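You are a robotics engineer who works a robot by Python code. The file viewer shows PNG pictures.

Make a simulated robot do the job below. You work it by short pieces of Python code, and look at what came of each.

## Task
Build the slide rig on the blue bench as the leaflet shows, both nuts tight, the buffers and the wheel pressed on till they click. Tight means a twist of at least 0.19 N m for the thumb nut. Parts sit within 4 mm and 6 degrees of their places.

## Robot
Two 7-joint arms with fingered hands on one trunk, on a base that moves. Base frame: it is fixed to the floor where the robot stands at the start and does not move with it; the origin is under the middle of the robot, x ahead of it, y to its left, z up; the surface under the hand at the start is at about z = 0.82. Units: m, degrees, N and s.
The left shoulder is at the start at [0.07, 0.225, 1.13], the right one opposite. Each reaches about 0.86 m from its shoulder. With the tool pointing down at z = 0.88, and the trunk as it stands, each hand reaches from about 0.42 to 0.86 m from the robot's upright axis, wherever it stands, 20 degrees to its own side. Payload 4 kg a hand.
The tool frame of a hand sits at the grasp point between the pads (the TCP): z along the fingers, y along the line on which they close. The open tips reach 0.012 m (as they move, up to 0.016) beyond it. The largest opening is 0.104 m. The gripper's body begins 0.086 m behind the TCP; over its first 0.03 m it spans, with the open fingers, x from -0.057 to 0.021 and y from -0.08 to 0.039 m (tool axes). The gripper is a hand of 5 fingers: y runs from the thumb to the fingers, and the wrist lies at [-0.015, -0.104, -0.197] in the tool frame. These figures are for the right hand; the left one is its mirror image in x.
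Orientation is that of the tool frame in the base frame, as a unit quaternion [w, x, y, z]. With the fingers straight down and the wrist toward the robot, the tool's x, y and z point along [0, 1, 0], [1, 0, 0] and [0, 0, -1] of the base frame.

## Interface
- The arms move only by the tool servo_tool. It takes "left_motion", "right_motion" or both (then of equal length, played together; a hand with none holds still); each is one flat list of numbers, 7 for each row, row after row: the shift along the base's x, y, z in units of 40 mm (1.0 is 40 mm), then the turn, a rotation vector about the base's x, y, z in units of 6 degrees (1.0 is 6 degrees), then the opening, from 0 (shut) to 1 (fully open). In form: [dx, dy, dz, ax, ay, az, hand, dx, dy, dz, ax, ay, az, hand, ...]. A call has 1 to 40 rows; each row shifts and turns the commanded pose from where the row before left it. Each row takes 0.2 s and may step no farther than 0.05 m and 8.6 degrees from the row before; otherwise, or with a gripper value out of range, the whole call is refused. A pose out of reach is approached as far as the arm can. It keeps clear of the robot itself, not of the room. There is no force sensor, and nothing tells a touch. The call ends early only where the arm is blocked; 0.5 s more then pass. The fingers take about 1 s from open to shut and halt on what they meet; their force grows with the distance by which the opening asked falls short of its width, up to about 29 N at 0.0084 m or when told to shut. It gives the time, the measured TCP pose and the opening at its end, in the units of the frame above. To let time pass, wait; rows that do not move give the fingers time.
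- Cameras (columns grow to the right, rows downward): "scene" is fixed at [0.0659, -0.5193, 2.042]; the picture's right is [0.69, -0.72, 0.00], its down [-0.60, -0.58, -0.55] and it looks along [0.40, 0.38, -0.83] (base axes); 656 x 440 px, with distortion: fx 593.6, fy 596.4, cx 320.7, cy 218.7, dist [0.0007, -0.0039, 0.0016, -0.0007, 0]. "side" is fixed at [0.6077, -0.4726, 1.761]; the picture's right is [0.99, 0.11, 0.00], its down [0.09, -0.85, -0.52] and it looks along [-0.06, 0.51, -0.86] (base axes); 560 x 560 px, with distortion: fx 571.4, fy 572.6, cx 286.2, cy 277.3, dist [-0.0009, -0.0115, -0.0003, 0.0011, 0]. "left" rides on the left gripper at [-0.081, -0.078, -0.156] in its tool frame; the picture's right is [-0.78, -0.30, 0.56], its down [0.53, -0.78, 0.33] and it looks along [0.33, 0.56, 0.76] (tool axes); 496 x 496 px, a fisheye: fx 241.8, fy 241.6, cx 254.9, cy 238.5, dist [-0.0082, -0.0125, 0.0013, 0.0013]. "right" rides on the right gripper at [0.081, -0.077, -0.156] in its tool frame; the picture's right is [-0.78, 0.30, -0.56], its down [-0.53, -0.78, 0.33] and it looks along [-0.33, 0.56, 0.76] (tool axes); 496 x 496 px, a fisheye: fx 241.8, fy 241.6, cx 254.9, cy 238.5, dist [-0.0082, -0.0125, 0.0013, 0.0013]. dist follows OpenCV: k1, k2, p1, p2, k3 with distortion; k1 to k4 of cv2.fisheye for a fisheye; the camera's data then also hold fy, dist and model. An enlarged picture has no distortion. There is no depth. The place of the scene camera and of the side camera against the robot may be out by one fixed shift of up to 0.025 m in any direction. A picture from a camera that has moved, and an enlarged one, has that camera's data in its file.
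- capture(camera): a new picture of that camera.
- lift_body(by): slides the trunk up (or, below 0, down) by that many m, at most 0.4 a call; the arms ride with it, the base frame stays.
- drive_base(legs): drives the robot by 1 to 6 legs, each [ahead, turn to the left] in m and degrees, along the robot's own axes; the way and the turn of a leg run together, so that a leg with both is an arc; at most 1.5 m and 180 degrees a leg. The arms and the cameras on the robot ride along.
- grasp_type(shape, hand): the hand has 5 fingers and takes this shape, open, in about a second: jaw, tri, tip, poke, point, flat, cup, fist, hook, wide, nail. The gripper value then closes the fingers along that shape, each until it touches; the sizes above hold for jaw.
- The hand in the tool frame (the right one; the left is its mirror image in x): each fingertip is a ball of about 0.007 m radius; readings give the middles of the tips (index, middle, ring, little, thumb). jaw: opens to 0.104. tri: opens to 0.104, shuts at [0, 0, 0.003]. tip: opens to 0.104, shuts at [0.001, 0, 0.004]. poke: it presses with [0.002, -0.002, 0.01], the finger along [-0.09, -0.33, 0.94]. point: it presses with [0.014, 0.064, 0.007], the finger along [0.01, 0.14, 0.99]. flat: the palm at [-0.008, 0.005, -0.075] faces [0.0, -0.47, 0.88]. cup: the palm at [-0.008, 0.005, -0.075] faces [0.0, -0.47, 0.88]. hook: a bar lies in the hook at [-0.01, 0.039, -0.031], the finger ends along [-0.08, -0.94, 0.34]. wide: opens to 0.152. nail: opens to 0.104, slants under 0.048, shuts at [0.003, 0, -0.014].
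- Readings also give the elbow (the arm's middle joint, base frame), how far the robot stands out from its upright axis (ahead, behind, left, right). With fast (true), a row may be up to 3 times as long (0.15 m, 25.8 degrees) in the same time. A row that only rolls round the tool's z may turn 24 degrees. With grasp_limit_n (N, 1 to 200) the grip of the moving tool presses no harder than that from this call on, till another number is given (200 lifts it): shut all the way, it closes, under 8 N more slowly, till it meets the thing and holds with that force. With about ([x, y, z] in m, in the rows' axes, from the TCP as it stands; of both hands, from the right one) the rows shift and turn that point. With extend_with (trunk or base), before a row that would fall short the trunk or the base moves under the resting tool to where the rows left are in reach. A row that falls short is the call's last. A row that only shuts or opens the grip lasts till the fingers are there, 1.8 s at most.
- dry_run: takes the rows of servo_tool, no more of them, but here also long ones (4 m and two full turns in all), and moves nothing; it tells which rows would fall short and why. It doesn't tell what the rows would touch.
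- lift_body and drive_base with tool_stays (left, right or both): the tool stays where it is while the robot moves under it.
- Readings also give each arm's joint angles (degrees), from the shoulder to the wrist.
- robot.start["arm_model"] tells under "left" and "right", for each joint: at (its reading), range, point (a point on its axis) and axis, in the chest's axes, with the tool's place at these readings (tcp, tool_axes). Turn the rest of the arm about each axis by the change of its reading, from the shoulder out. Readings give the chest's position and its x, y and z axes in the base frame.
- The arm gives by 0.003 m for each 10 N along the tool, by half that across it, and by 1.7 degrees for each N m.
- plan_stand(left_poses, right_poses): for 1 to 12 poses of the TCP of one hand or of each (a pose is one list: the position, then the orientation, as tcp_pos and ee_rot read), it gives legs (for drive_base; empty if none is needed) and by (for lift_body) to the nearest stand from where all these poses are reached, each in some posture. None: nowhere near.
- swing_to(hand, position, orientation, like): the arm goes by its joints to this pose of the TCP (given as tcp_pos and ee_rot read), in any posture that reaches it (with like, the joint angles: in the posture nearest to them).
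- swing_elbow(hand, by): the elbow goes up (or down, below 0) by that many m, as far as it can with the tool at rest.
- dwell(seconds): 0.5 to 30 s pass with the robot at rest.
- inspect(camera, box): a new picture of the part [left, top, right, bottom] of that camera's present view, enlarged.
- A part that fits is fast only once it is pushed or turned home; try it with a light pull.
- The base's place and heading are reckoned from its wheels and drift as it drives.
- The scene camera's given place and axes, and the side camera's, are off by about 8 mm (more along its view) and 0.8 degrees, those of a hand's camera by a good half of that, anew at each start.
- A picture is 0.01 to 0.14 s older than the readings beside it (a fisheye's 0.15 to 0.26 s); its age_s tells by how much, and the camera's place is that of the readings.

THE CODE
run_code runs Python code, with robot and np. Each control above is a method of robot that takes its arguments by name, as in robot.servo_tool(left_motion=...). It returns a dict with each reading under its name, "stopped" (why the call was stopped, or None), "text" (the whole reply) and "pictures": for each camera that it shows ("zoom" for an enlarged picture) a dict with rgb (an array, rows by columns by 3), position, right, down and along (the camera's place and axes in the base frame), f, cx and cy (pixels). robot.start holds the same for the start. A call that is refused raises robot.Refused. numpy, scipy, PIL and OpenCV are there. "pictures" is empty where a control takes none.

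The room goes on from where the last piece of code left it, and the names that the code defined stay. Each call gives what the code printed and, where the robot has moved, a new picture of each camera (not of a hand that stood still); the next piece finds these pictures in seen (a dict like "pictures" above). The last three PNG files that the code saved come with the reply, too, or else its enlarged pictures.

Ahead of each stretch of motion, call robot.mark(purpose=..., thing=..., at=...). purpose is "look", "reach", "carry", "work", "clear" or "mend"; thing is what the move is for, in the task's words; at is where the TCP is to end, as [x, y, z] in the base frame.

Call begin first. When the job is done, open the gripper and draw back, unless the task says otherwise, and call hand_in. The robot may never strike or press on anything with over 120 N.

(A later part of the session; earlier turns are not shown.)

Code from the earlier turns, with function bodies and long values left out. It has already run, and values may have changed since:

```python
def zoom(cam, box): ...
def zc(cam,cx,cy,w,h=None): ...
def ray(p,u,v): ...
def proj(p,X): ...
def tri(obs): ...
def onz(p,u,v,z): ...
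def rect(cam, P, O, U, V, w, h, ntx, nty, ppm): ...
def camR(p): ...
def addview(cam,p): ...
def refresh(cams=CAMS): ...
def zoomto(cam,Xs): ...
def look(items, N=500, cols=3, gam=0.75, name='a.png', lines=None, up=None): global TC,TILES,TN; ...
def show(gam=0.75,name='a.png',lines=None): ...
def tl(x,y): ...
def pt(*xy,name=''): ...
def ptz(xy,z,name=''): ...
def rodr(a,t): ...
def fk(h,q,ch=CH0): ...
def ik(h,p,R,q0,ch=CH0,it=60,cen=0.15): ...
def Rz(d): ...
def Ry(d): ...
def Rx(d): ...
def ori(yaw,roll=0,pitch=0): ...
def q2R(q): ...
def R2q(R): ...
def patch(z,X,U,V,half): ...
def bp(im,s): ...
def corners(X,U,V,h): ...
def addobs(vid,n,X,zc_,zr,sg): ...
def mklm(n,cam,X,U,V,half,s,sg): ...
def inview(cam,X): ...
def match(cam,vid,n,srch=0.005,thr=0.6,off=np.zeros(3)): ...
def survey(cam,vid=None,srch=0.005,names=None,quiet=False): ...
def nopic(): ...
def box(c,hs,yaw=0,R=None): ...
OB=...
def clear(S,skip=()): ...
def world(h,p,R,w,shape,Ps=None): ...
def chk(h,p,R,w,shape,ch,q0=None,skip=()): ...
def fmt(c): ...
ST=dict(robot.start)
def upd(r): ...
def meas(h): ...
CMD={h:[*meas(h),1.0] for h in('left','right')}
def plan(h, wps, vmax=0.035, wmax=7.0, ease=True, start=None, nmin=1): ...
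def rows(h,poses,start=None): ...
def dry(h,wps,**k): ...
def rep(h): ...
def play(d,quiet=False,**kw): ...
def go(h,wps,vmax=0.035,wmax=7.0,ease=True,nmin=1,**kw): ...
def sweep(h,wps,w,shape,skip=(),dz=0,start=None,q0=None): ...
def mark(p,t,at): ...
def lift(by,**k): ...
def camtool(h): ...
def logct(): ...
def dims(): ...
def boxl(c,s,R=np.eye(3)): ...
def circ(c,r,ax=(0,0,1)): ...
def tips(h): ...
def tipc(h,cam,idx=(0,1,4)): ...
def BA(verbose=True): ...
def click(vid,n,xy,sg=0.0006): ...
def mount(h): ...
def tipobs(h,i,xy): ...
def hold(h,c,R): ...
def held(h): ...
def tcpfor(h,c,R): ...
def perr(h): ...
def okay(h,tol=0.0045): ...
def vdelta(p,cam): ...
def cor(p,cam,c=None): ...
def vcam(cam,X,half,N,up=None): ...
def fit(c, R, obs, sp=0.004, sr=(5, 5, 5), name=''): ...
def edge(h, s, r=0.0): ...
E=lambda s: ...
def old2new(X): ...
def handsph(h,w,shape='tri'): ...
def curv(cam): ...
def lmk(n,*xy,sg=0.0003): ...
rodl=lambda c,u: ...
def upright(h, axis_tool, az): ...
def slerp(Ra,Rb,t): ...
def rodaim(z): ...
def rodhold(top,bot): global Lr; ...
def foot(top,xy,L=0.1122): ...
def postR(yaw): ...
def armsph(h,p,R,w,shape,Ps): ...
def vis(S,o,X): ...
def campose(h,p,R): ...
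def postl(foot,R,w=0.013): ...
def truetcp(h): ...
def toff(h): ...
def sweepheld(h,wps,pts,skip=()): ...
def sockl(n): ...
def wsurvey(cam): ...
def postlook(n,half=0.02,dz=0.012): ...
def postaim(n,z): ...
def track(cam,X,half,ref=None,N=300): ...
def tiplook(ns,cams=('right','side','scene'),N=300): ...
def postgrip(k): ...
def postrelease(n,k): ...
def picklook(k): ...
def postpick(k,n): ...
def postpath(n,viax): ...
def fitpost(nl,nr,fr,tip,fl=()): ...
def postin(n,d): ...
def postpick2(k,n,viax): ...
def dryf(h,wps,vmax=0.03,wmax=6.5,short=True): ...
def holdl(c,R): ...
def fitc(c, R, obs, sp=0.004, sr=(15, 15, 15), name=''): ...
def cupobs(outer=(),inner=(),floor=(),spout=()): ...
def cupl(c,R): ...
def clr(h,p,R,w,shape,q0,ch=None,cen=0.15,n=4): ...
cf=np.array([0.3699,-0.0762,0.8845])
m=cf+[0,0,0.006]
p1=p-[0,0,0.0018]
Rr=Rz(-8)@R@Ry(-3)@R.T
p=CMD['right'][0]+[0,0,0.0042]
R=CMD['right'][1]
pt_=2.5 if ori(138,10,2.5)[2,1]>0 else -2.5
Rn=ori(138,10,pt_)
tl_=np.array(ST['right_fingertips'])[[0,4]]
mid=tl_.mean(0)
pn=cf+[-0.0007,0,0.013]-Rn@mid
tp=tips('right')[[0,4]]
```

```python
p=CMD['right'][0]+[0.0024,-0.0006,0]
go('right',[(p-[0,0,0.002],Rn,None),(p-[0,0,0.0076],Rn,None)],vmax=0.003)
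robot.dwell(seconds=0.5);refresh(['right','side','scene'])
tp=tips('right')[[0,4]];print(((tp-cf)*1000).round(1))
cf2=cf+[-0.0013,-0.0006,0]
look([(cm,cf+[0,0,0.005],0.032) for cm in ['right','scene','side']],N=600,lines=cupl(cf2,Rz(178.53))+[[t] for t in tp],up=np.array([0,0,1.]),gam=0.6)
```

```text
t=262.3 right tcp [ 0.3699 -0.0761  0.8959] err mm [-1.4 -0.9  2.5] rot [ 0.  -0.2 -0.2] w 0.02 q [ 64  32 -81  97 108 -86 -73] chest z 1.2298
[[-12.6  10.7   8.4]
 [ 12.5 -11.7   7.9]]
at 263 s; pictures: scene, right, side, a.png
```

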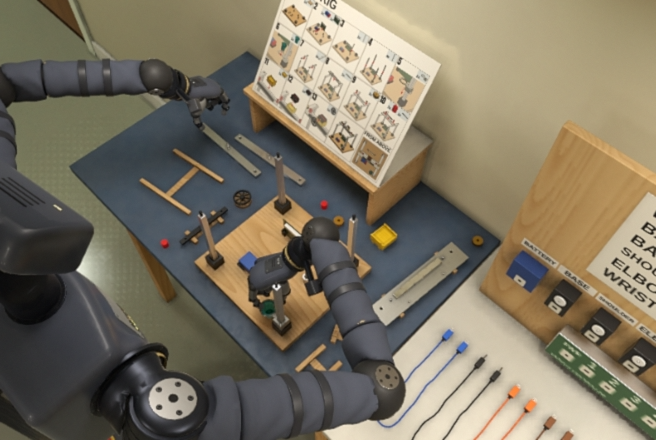

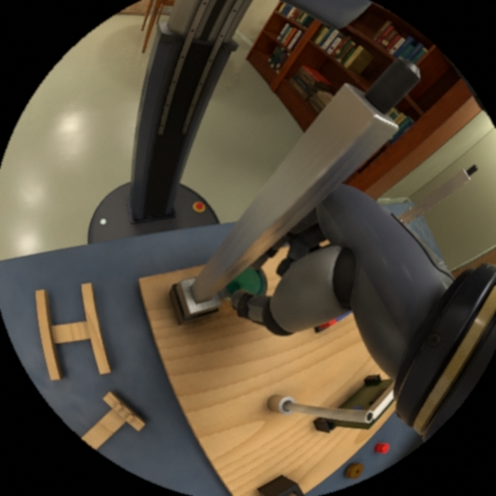

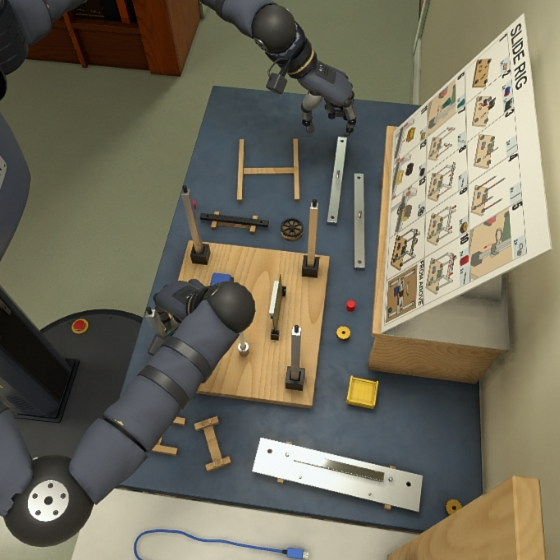

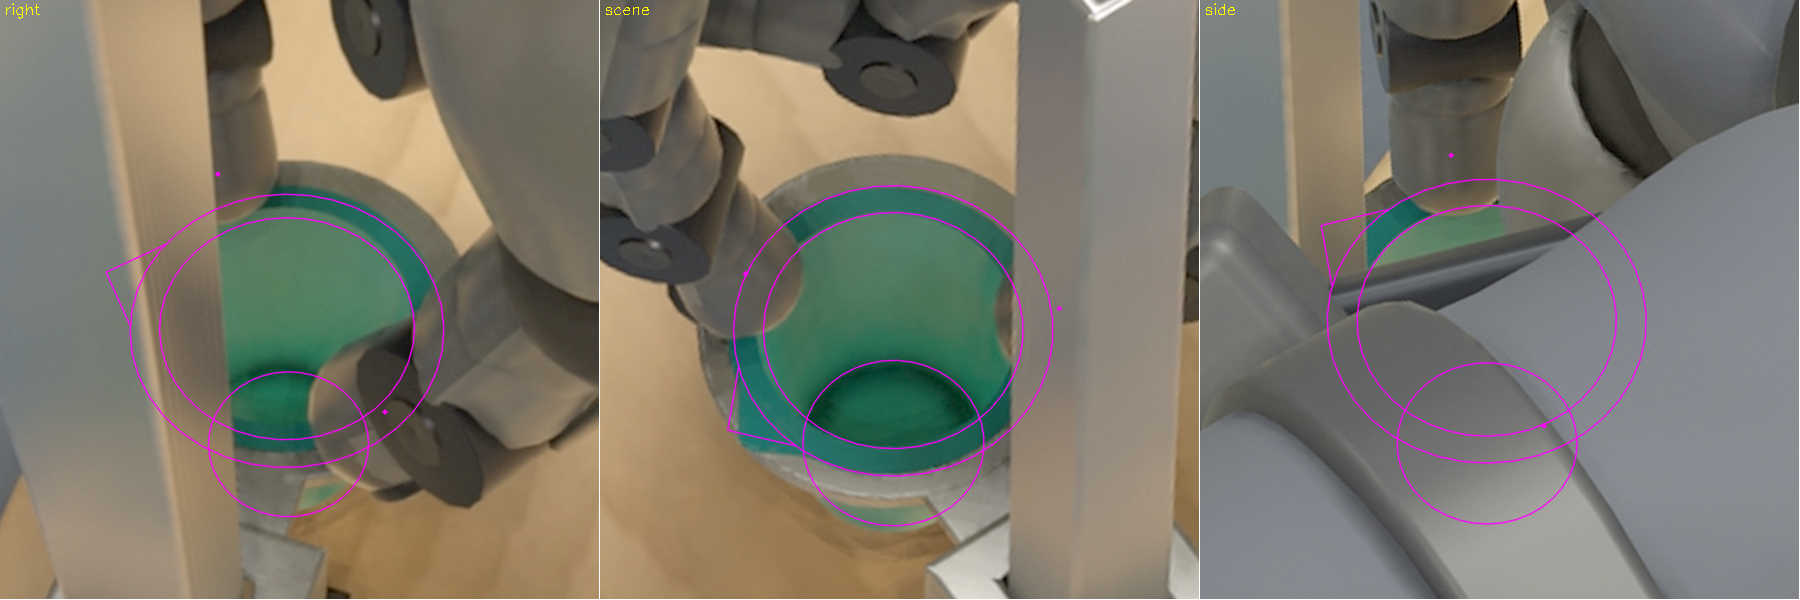

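```python
go('right',[(None,None,0.1)],grasp_limit_n=3)
refresh(['right','side','scene'])
tp=tips('right')[[0,4]];print(((tp-cf)*1000).round(1))
look([(cm,cf+[0,0,0.005],0.032) for cm in ['right','scene','side']],N=600,lines=cupl(cf2,Rz(178.53))+[[t] for t in tp],up=np.array([0,0,1.]),gam=0.6)
```

```text
t=263.7 right tcp [ 0.3712 -0.0763  0.8955] err mm [-0.1 -1.1  2.1] rot [-0.  -0.1 -0.3] w 0.0117 q [ 64  32 -81  97 108 -86 -73] chest z 1.2298
[[ -7.5   5.2   9. ]
 [  9.8 -10.    7.2]]
at 264 s; pictures: scene, right, side, a.png
```

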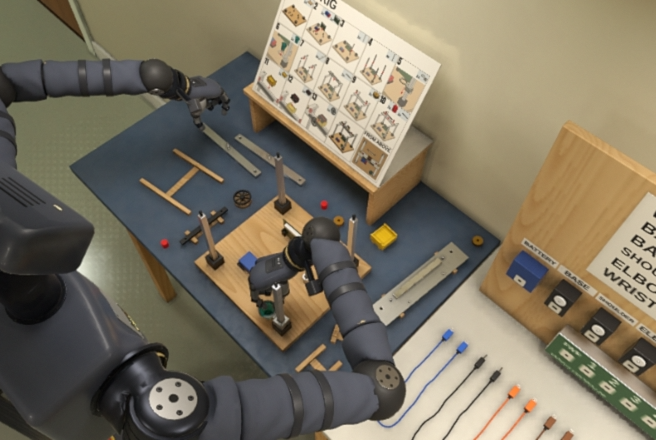

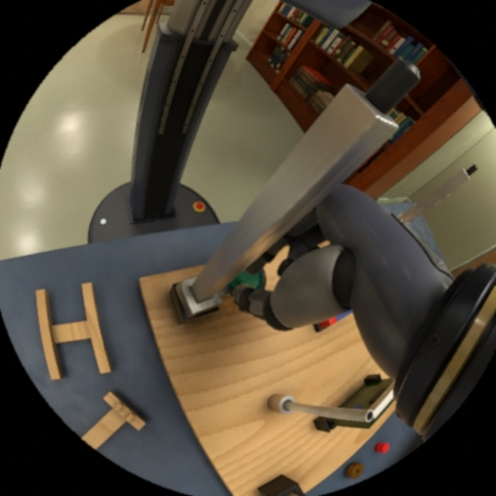

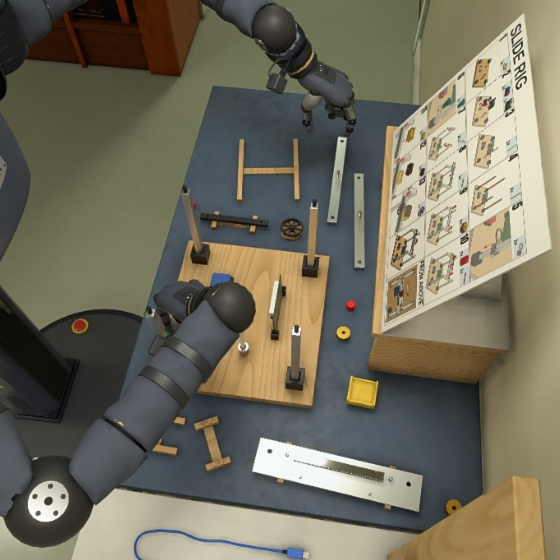

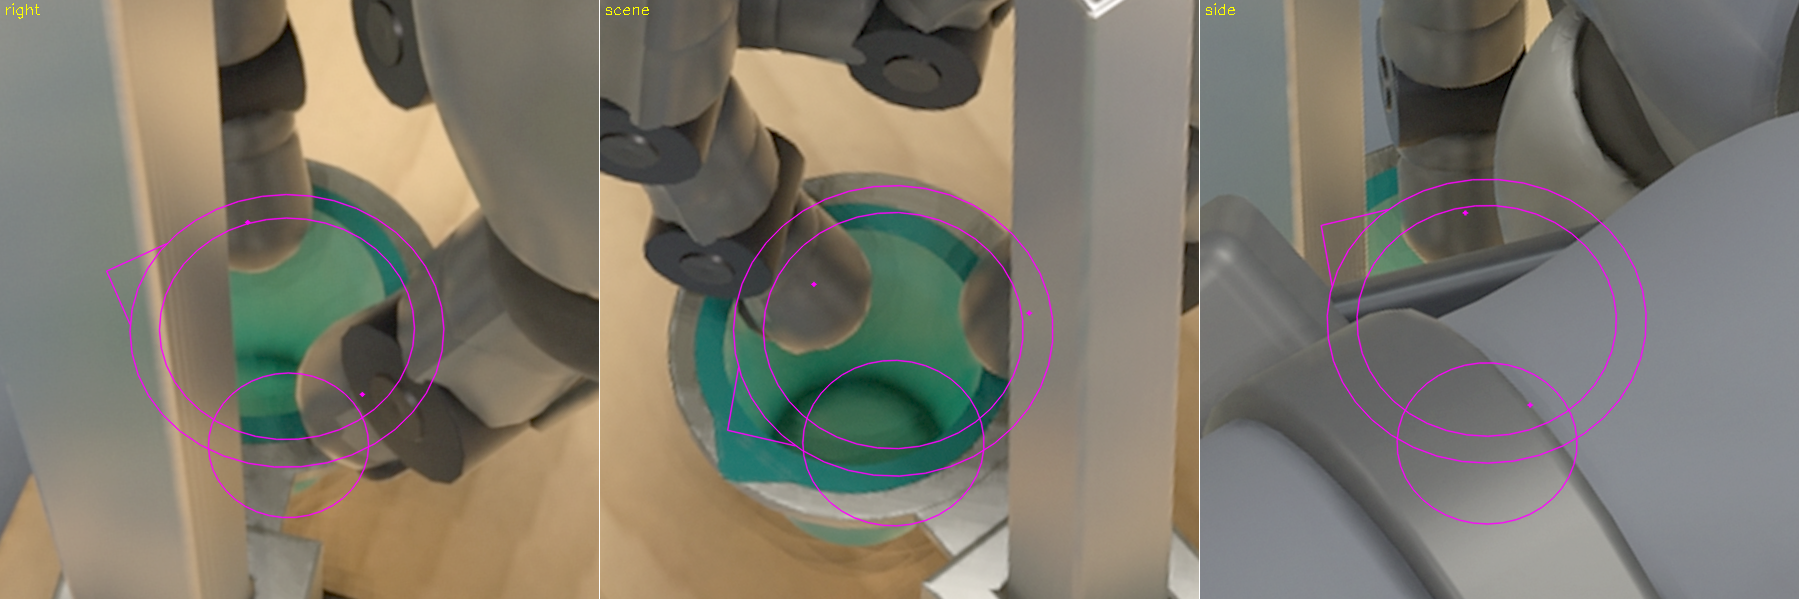

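```python
p0=CMD['right'][0].copy();Rn2=ori(138,10,pt_*0.0)
pn2=p0+Rn@mid-Rn2@mid+[-0.0039,0.0018,0]
go('right',[(p0+[0,0,0.005],Rn,0.13),(pn2+[0,0,0.005],Rn2,0.25)],vmax=0.003,ease=False)
robot.dwell(seconds=0.5);refresh(['right','side','scene'])
tp=tips('right')[[0,4]];print(((tp-cf)*1000).round(1))
cf2=cf+[-0.0061,0.0001,0];rc2=cf+[-0.00455,0.0001,-0.001]
look([(cm,cf2+[0,0,0.005],0.032) for cm in ['right','scene','side']],N=600,lines=cupl(cf2,Rz(192))+circ(rc2,0.021)+[[t] for t in tp]+[[t,[t[0],t[1],0.8835]] for t in tp],up=np.array([0,0,1.]),gam=0.6)
```

```text
t=265.0 right tcp [ 0.3666 -0.0742  0.8991] err mm [-0.6 -0.8  0.8] rot [ 0.  -0.2 -0.2] w 0.0242 q [ 65  32 -81 100 106 -85 -70] chest z 1.2298
[[-18.4  14.9  10.7]
 [ 12.  -12.   12.2]]
at 266 s; pictures: scene, right, side, a.png
```

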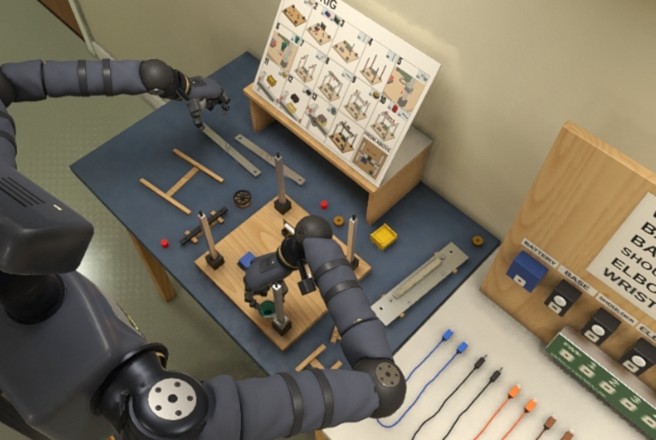

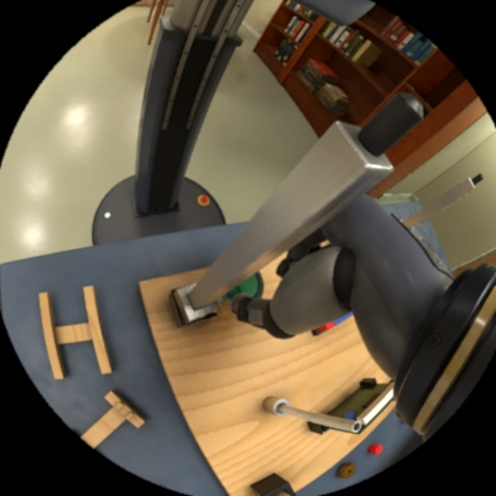

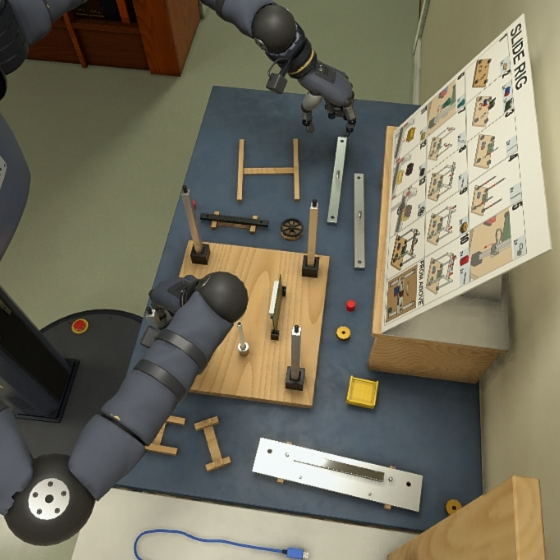

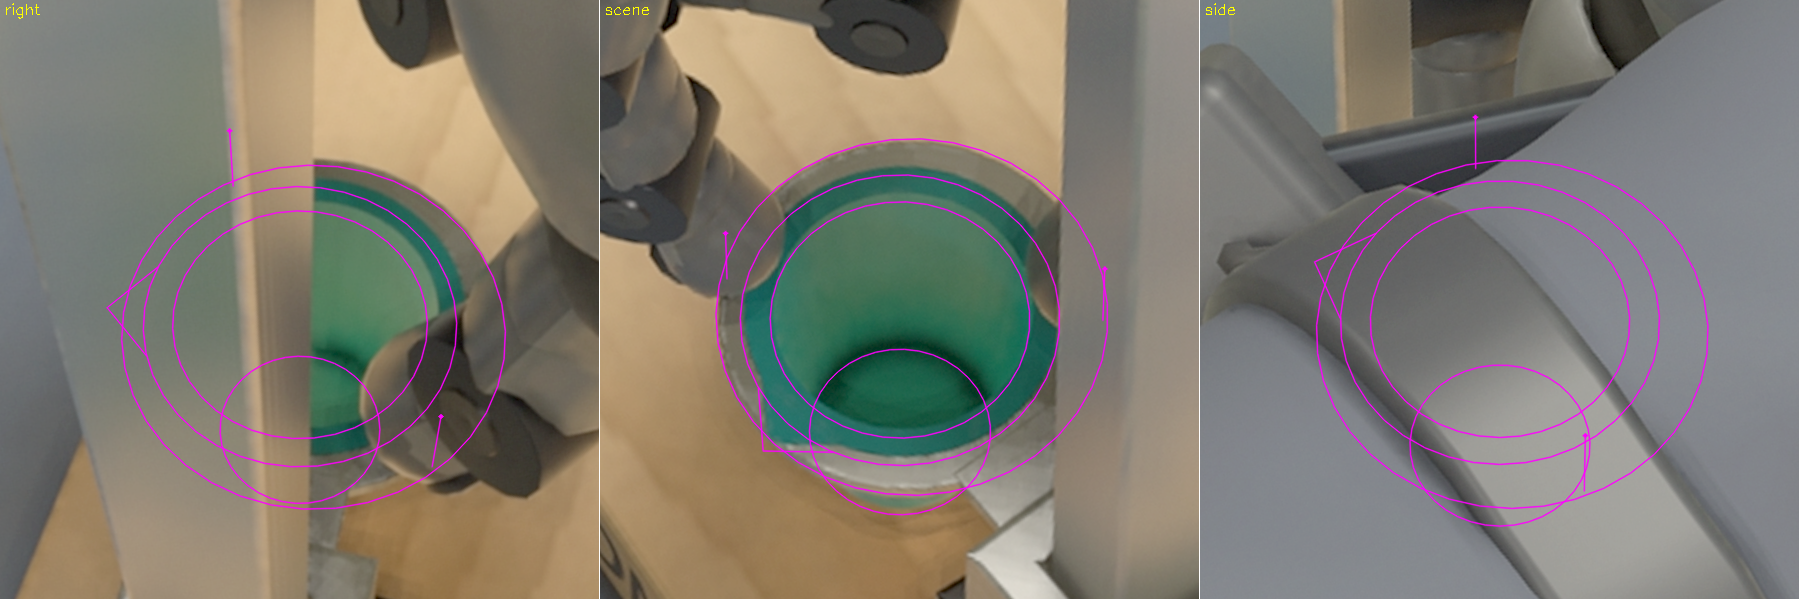

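```python
p=CMD['right'][0]+[0.0003,-0.0003,-0.0058]
go('right',[(p,Rn2,None)],vmax=0.003,quiet=True)
tp=tips('right')[[0,4]];print(((tp-cf)*1000).round(1))
go('right',[(None,None,0.14)],grasp_limit_n=3)
refresh(['right','side','scene'])
tp=tips('right')[[0,4]];print(((tp-cf)*1000).round(1))
look([(cm,cf2+[0,0,0.005],0.032) for cm in ['right','scene']],N=600,lines=cupl(cf2,Rz(192))+circ(rc2,0.021)+[[t] for t in tp]+[[t,[t[0],t[1],0.8835]] for t in tp],up=np.array([0,0,1.]),gam=0.6)
```

```text
[[-18.4  16.1   6.6]
 [ 11.6 -10.8   7.2]]
t=267.5 right tcp [ 0.3665 -0.0732  0.8951] err mm [-1.   0.5  2.6] rot [ 0.  -0.3 -0.3] w 0.0194 q [ 64  32 -82  99 105 -85 -71] chest z 1.2298
[[-16.8  15.2   6. ]
 [ 10.3  -9.8   7.5]]
at 267 s; pictures: scene, right, side, a.png
```

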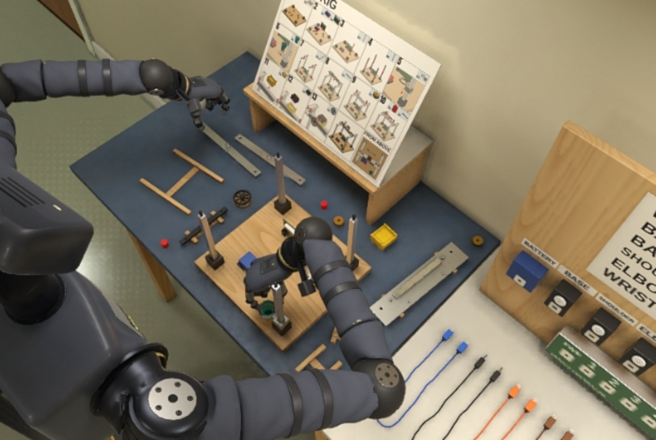

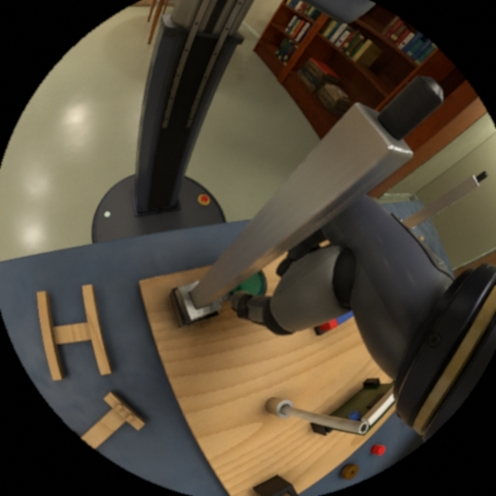

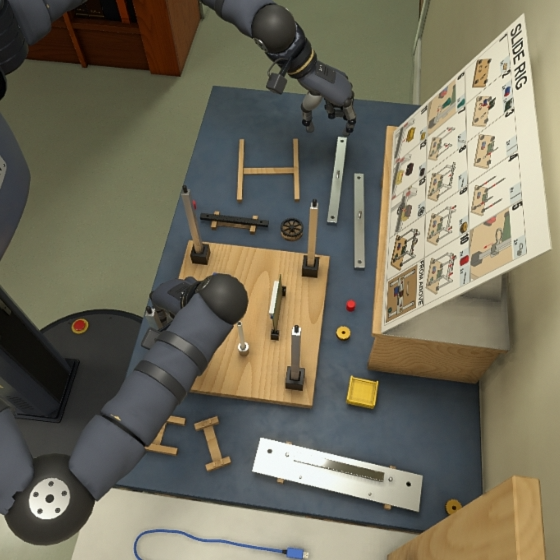

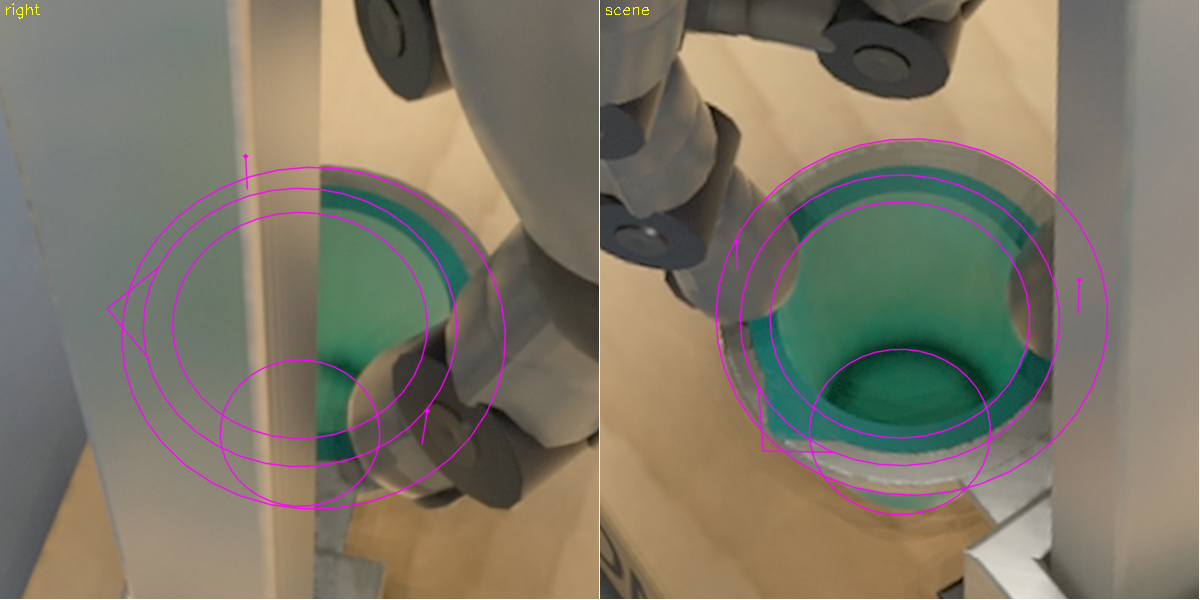

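```python
p0=CMD['right'][0].copy();m=cf+[-0.0047,0.0007,0.003]
Rr=Rz(-12.3);p1=m+Rr@(p0-m)+[0.0042,-0.0004,0.0016]
q=clr('right',p1+[-0.001,0,0.001],Rr@Rn2,0.02,'tip',ST['right_joint angles'],cen=0,n=5)
S=world('right',p1+[-0.001,0,0.001],Rr@Rn2,0.02,'tip');d=clear(S,[k for k in OB if k!='psNR'])[0]
if d>0.005:
    go('right',[(p0+[0,0,0.0016],Rn2,None),(p1,Rr@Rn2,None)],wmax=2.5,vmax=0.002,ease=False)
    refresh(['right','side','scene'])
    cn=np.array([0.3686,-0.0759,0.8845])
    look([(cm,cn+[0,0,0.005],0.032) for cm in ['right','scene']],N=600,lines=cupl(cn,Rz(178.53))+circ(cn-[0,0,0.001],0.021),up=np.array([0,0,1.]),gam=0.6)
```

```text
[ 63.  36. -80. 102. 105. -79. -62.] mg 36 err 0.0 [(0, 'hold', 0), (8, 'psNR', 13), (21, 'sNR', 10), (43, 'rod', 23), (46, 'board', 0)]
t=269.2 right tcp [ 0.3717 -0.0749  0.8964] err mm [-0.4 -0.3  2.3] rot [-0.  -0.  -0.2] w 0.0206 q [ 63  36 -80 102 104 -79 -62] chest z 1.2298
at 269 s; pictures: scene, right, side, a.png
```

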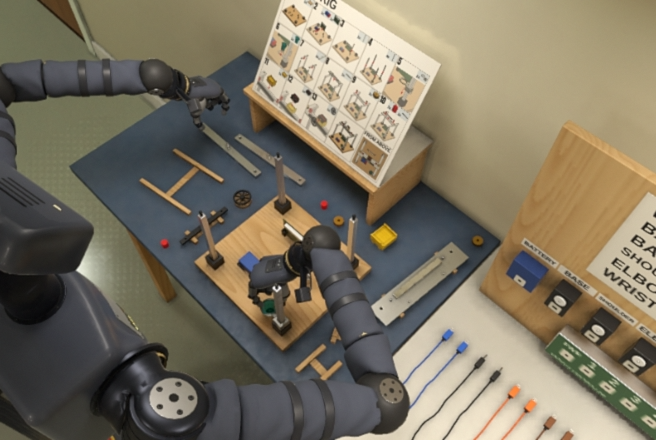

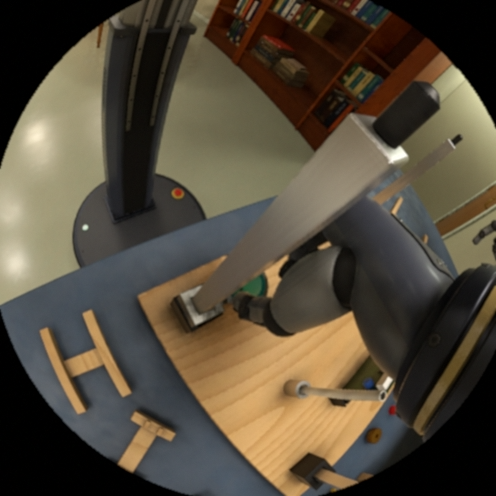

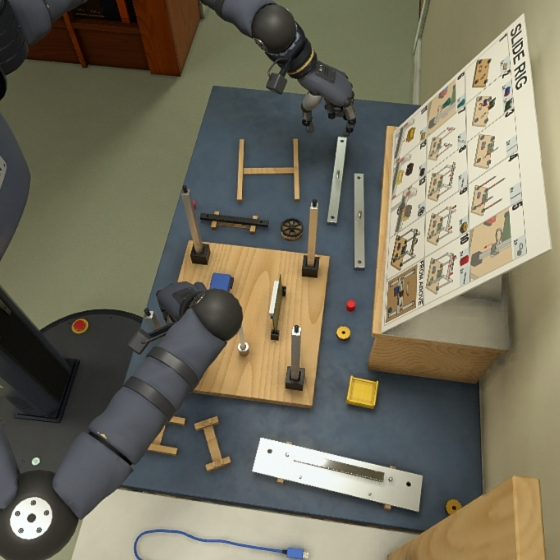

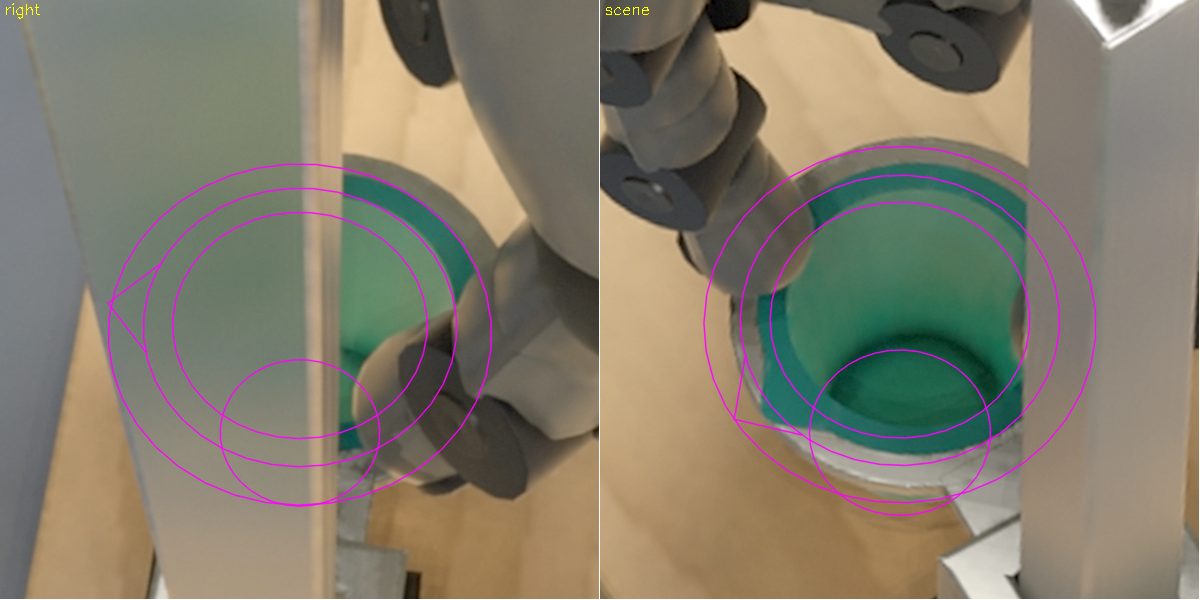

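```python
go('right',[(CMD['right'][0]+[0,0,0.004],None,None)],vmax=0.002,ease=False)
refresh(['right','side','scene'])
tp=tips('right')[[0,4]];print(((tp-cn)*1000).round(1))
look([(cm,cn+[0,0,0.005],0.032) for cm in ['right','scene']],N=600,lines=cupl(cn,Rz(178.53))+circ(cn-[0,0,0.001],0.021),up=np.array([0,0,1.]),gam=0.6)
```

```text
t=270.3 right tcp [ 0.3701 -0.074   0.9005] err mm [-2.   0.6  2.4] rot [-0.  -0.  -0.2] w 0.0201 q [ 63  36 -79 102 105 -79 -62] chest z 1.2298
[[-8.8 13.  13.2]
 [ 9.  -9.9 15.2]]
at 270 s; pictures: scene, right, side, a.png
```

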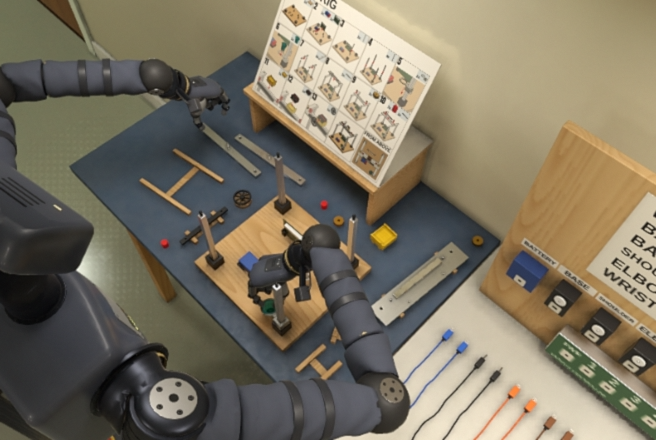

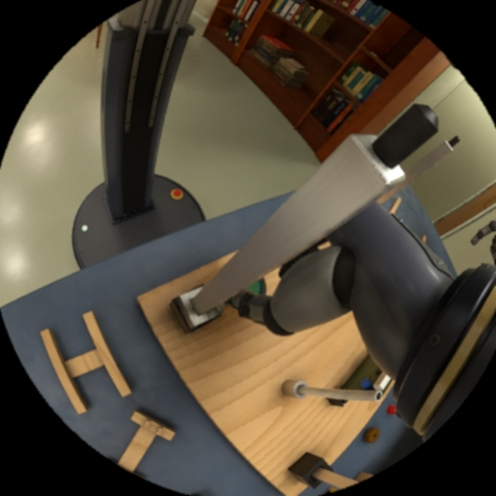

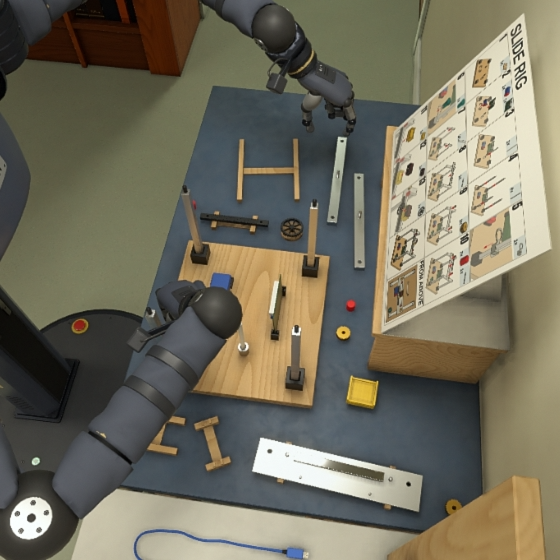

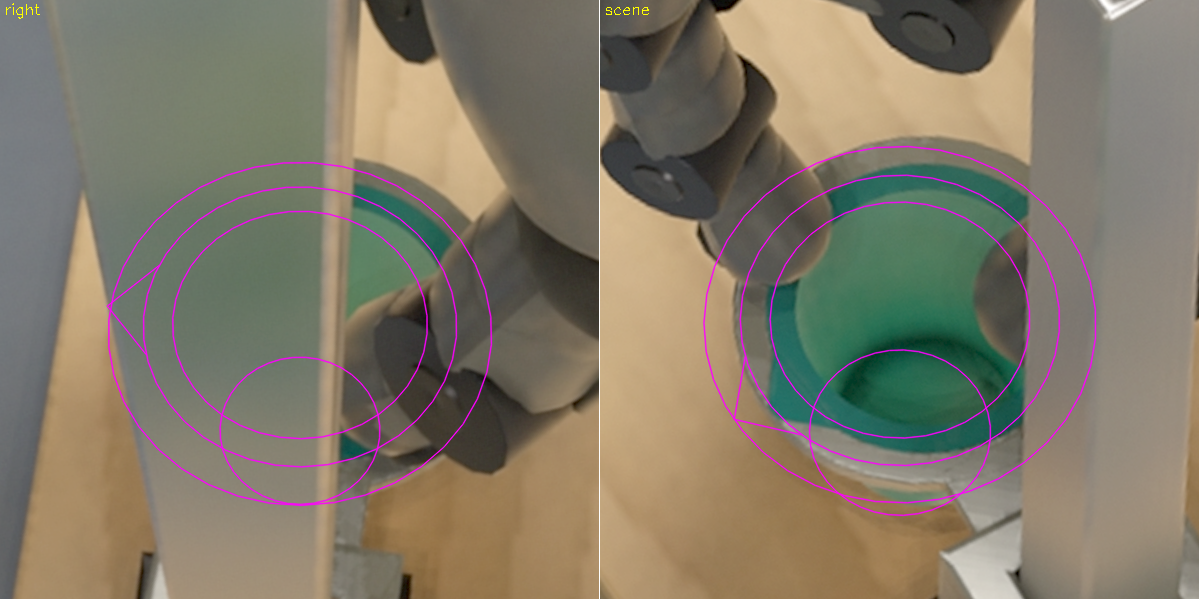

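```python
cc=np.array([0.3717,-0.0764,0.8845])
Rw=ori(138,18,0);th=np.array([-0.0003,-0.0185,0.0032])
e=lambda a_:np.array([np.cos(np.radians(a_)),np.sin(np.radians(a_)),0])
pw=cc+0.002*e(235)-Rw@th+[0.0012,0.0003,-0.0035]
for d in [np.zeros(3),np.array([-0.007,-0.004,0])]: clr('right',pw+d,Rw,0.022,'tip',ST['right_joint angles'],cen=0,n=5)
go('right',[(pw+[0,0,0.019],Rw,0.21),(pw+[0,0,0.012],Rw,0.21),(pw,Rw,0.21)],vmax=0.006,wmax=5)
robot.dwell(seconds=0.5);refresh(['right','side','scene'])
tp=tips('right')[[0,4]];print(((tp-cc)*1000).round(1))
look([(cm,cn+[0,0,0.003],0.03) for cm in ['right','scene']],N=600,lines=cupl(cc,Rz(181.8))+[[t] for t in tp],up=np.array([0,0,1.]),gam=0.6)
```

```text
[ 64.  26. -84.  93. 107. -89. -67.] mg 26 err 0.0 [(-10, 'hold', 10), (14, 'psNR', 27), (19, 'sNR', 10), (32, 'rod', 24), (36, 'board', 10)]
[ 64.  28. -84.  95. 107. -89. -67.] mg 26 err 0.0 [(-10, 'hold', 10), (12, 'psNR', 27), (16, 'sNR', 10), (36, 'rod', 24), (36, 'board', 10)]
t=272.3 right tcp [ 0.3592 -0.0659  0.8836] err mm [ 0.7 -1.1 -0.5] rot [-0.1 -0.3 -0.2] w 0.0232 q [ 64  27 -84  94 107 -89 -67] chest z 1.2305
[[-26.7  21.4  -4.2]
 [ -0.1  -2.9  -4. ]]
at 273 s; pictures: scene, right, side, a.png
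```

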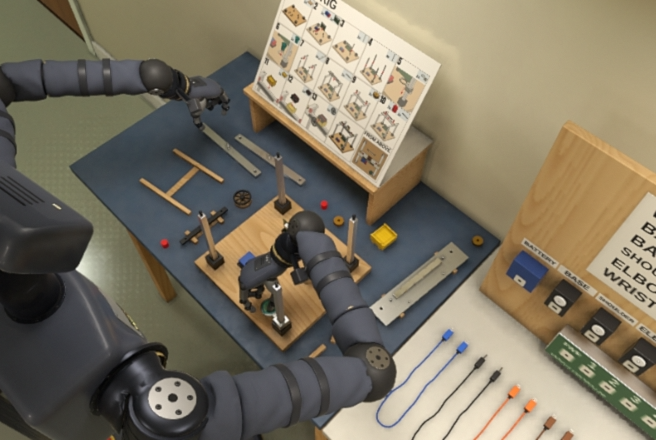

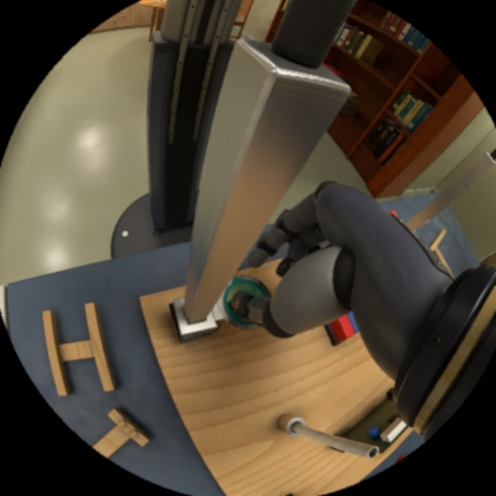

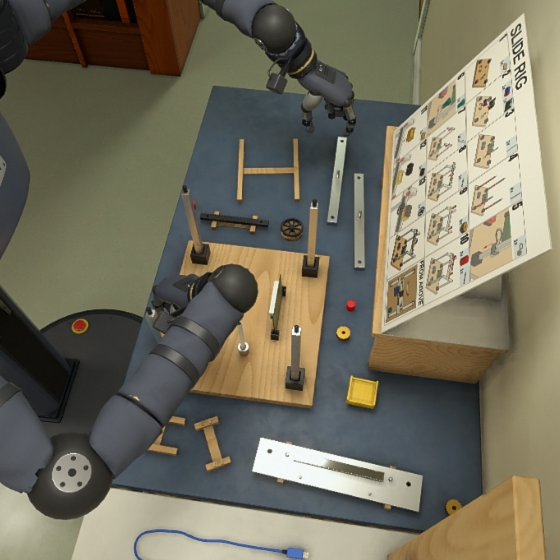

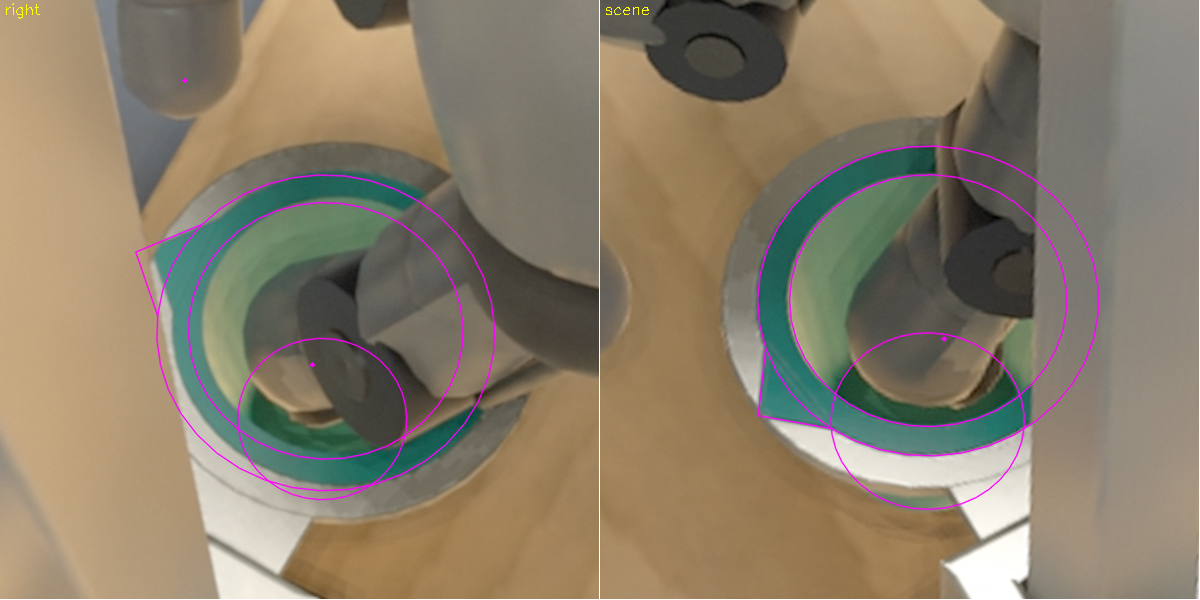

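```python
p=CMD['right'][0].copy()
go('right',[(p+[-0.0024,-0.0032,0],Rw,None),(p+[-0.0054,-0.0032,0],Rw,None)],vmax=0.0015,ease=False)
robot.dwell(seconds=0.5);refresh(['right','side','scene'])
tp=tips('right')[[0,4]];print(((tp-cn)*1000).round(1))
look([(cm,cn+[0,0,0.003],0.03) for cm in ['right','scene']],N=600,lines=cupl(cn,Rz(178.53))+circ(cn-[0,0,0.001],0.021),up=np.array([0,0,1.]),gam=0.6)
```

```text
t=274.2 right tcp [ 0.3532 -0.0664  0.8864] err mm [0.1 1.6 2.3] rot [-0.1 -0.3 -0.2] w 0.0228 q [ 64  28 -84  95 107 -89 -67] chest z 1.2305
[[-29.6  20.4  -1.4]
 [ -1.6  -1.9  -1.2]]
at 275 s; pictures: scene, right, side, a.png
```

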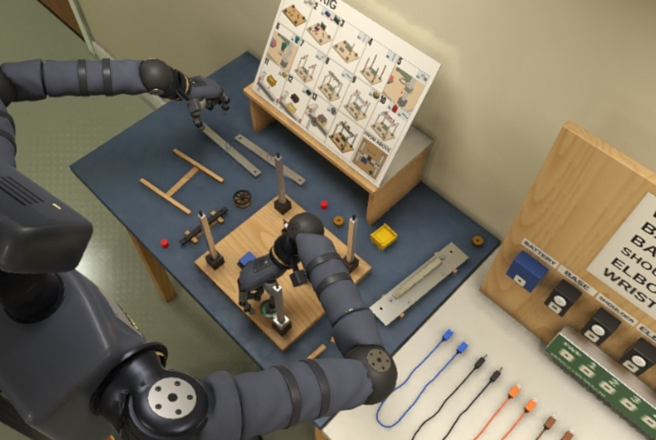

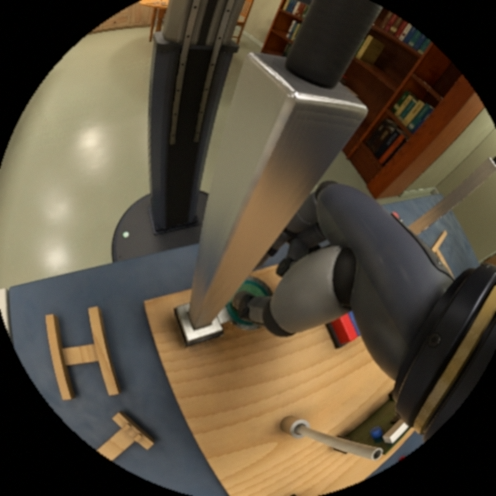

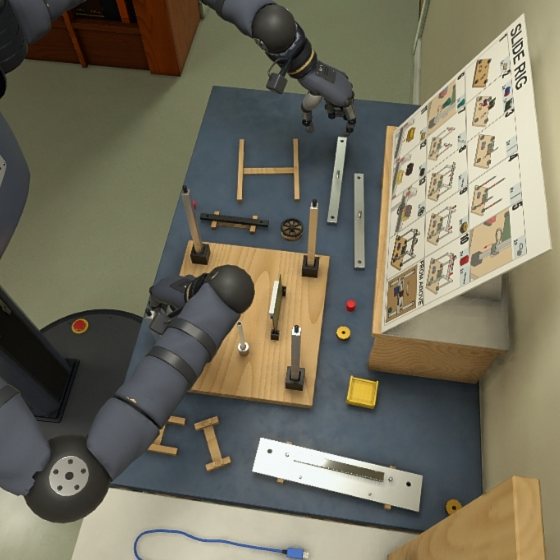

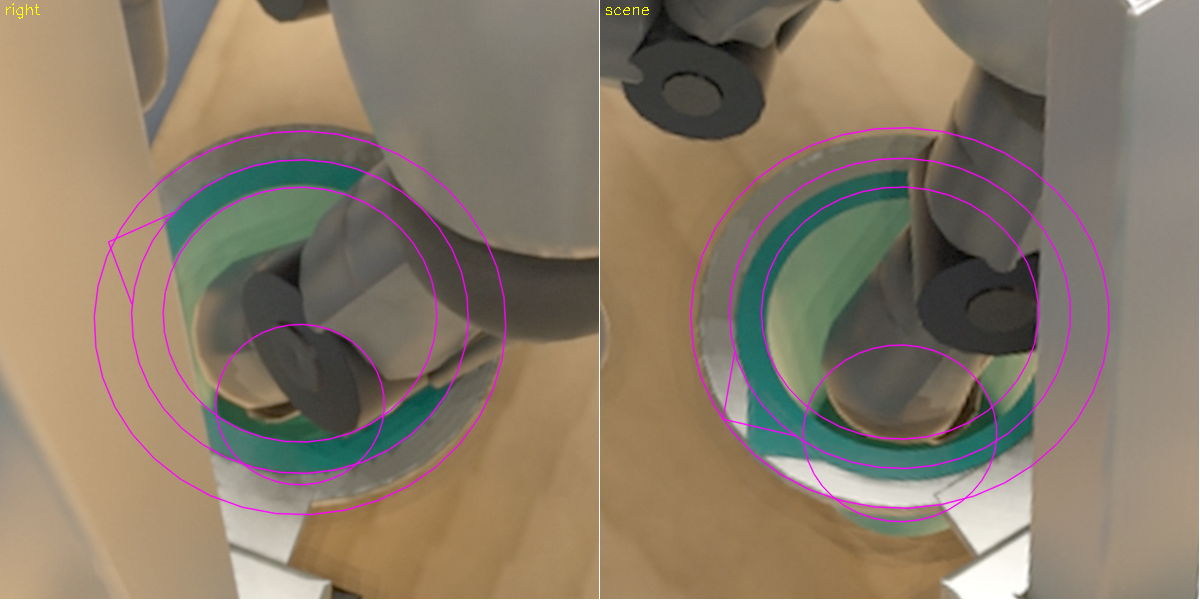

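```python
p=CMD['right'][0].copy()
ph=pn2+[0.0036,-0.0006,0.005]
go('right',[(p+[0.001,0.002,0.004],Rw,None),(p+[0.002,0.002,0.019],Rw,None),(ph+[0,0,0.003],Rn2,0.25),(ph,Rn2,0.25)],vmax=0.006,wmax=5)
robot.dwell(seconds=0.5);refresh(['right','side','scene'])
tp=tips('right')[[0,4]];print(((tp-cn)*1000).round(1))
look([(cm,cn+[0,0,0.003],0.032) for cm in ['right','scene']],N=640,lines=cupl(cn,Rz(178.53))+circ(cn-[0,0,0.001],0.021)+[[t] for t in tp]+[[t,[t[0],t[1],0.8835]] for t in tp],up=np.array([0,0,1.]),gam=0.6)
```

```text
t=276.7 right tcp [ 0.3685 -0.074   0.8987] err mm [-2.3 -0.   0.4] rot [ 0.3 -0.2 -0.2] w 0.0261 q [ 64  32 -80  99 105 -86 -71] chest z 1.2321
[[-15.7  14.7   9.5]
 [ 16.  -12.7  10.5]]
at 277 s; pictures: scene, right, side, a.png
```

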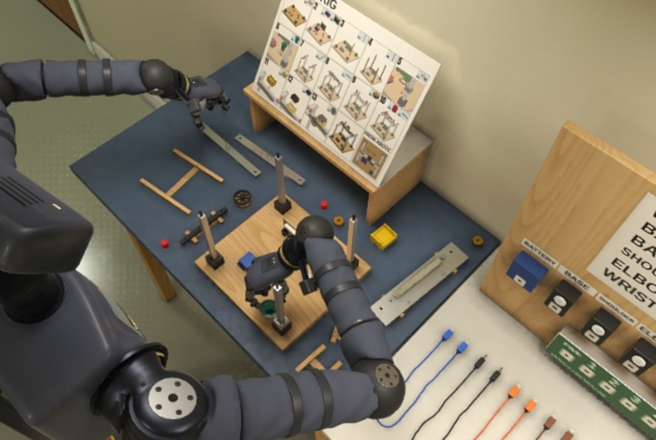

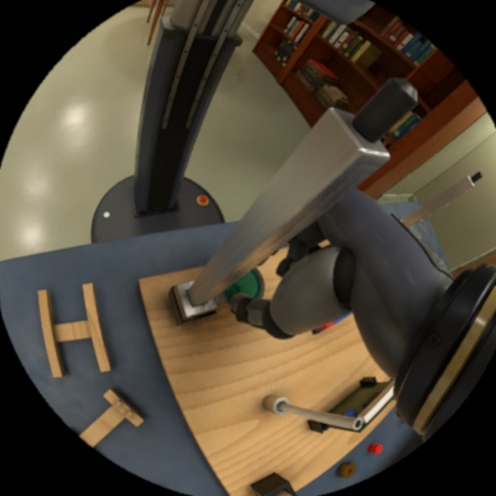

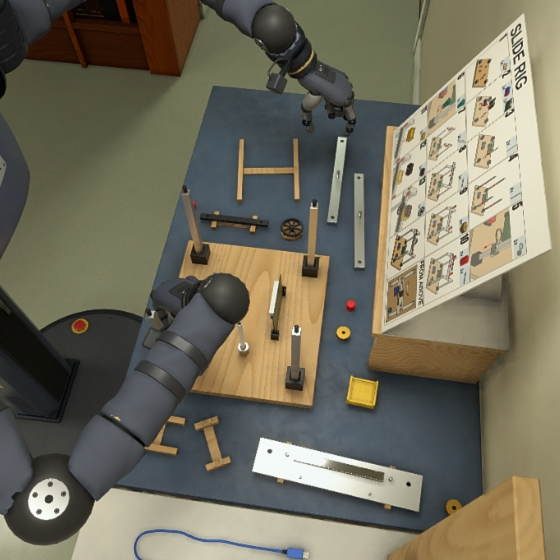

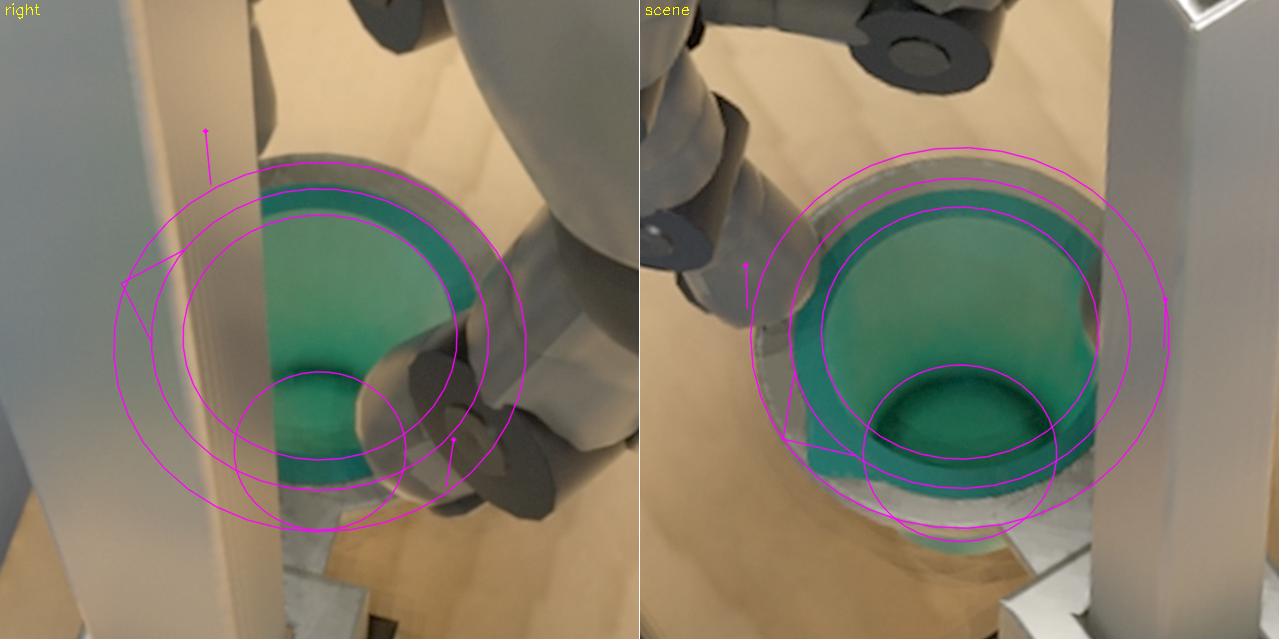

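```python
p=CMD['right'][0]+[0.0007,-0.0006,0]
go('right',[(p,Rn2,0.235)],quiet=True)
go('right',[(p-[0,0,0.0045],Rn2,None)],vmax=0.003,quiet=True)
tp=tips('right')[[0,4]];print(((tp-cn)*1000).round(1),ST['right_grip_width'])
go('right',[(None,None,0.14)],grasp_limit_n=3)
refresh(['right','side','scene'])
tp=tips('right')[[0,4]];print(((tp-cn)*1000).round(1))
look([(cm,cn+[0,0,0.003],0.032) for cm in ['right','scene']],N=640,lines=cupl(cn,Rz(178.53))+circ(cn-[0,0,0.001],0.021)+[[t] for t in tp]+[[t,[t[0],t[1],0.8835]] for t in tp],up=np.array([0,0,1.]),gam=0.6)
```

```text
[[-11.5  11.7   6.7]
 [ 17.6 -14.1   7.2]] 0.0246
t=279.4 right tcp [ 0.3718 -0.0763  0.895 ] err mm [ 0.3 -1.7  1.2] rot [ 0.2 -0.3 -0.2] w 0.0166 q [ 64  32 -81  98 105 -86 -72] chest z 1.2315
[[ -8.    6.9   7.5]
 [ 13.9 -10.8   7.7]]
at 280 s; pictures: scene, right, side, a.png
```

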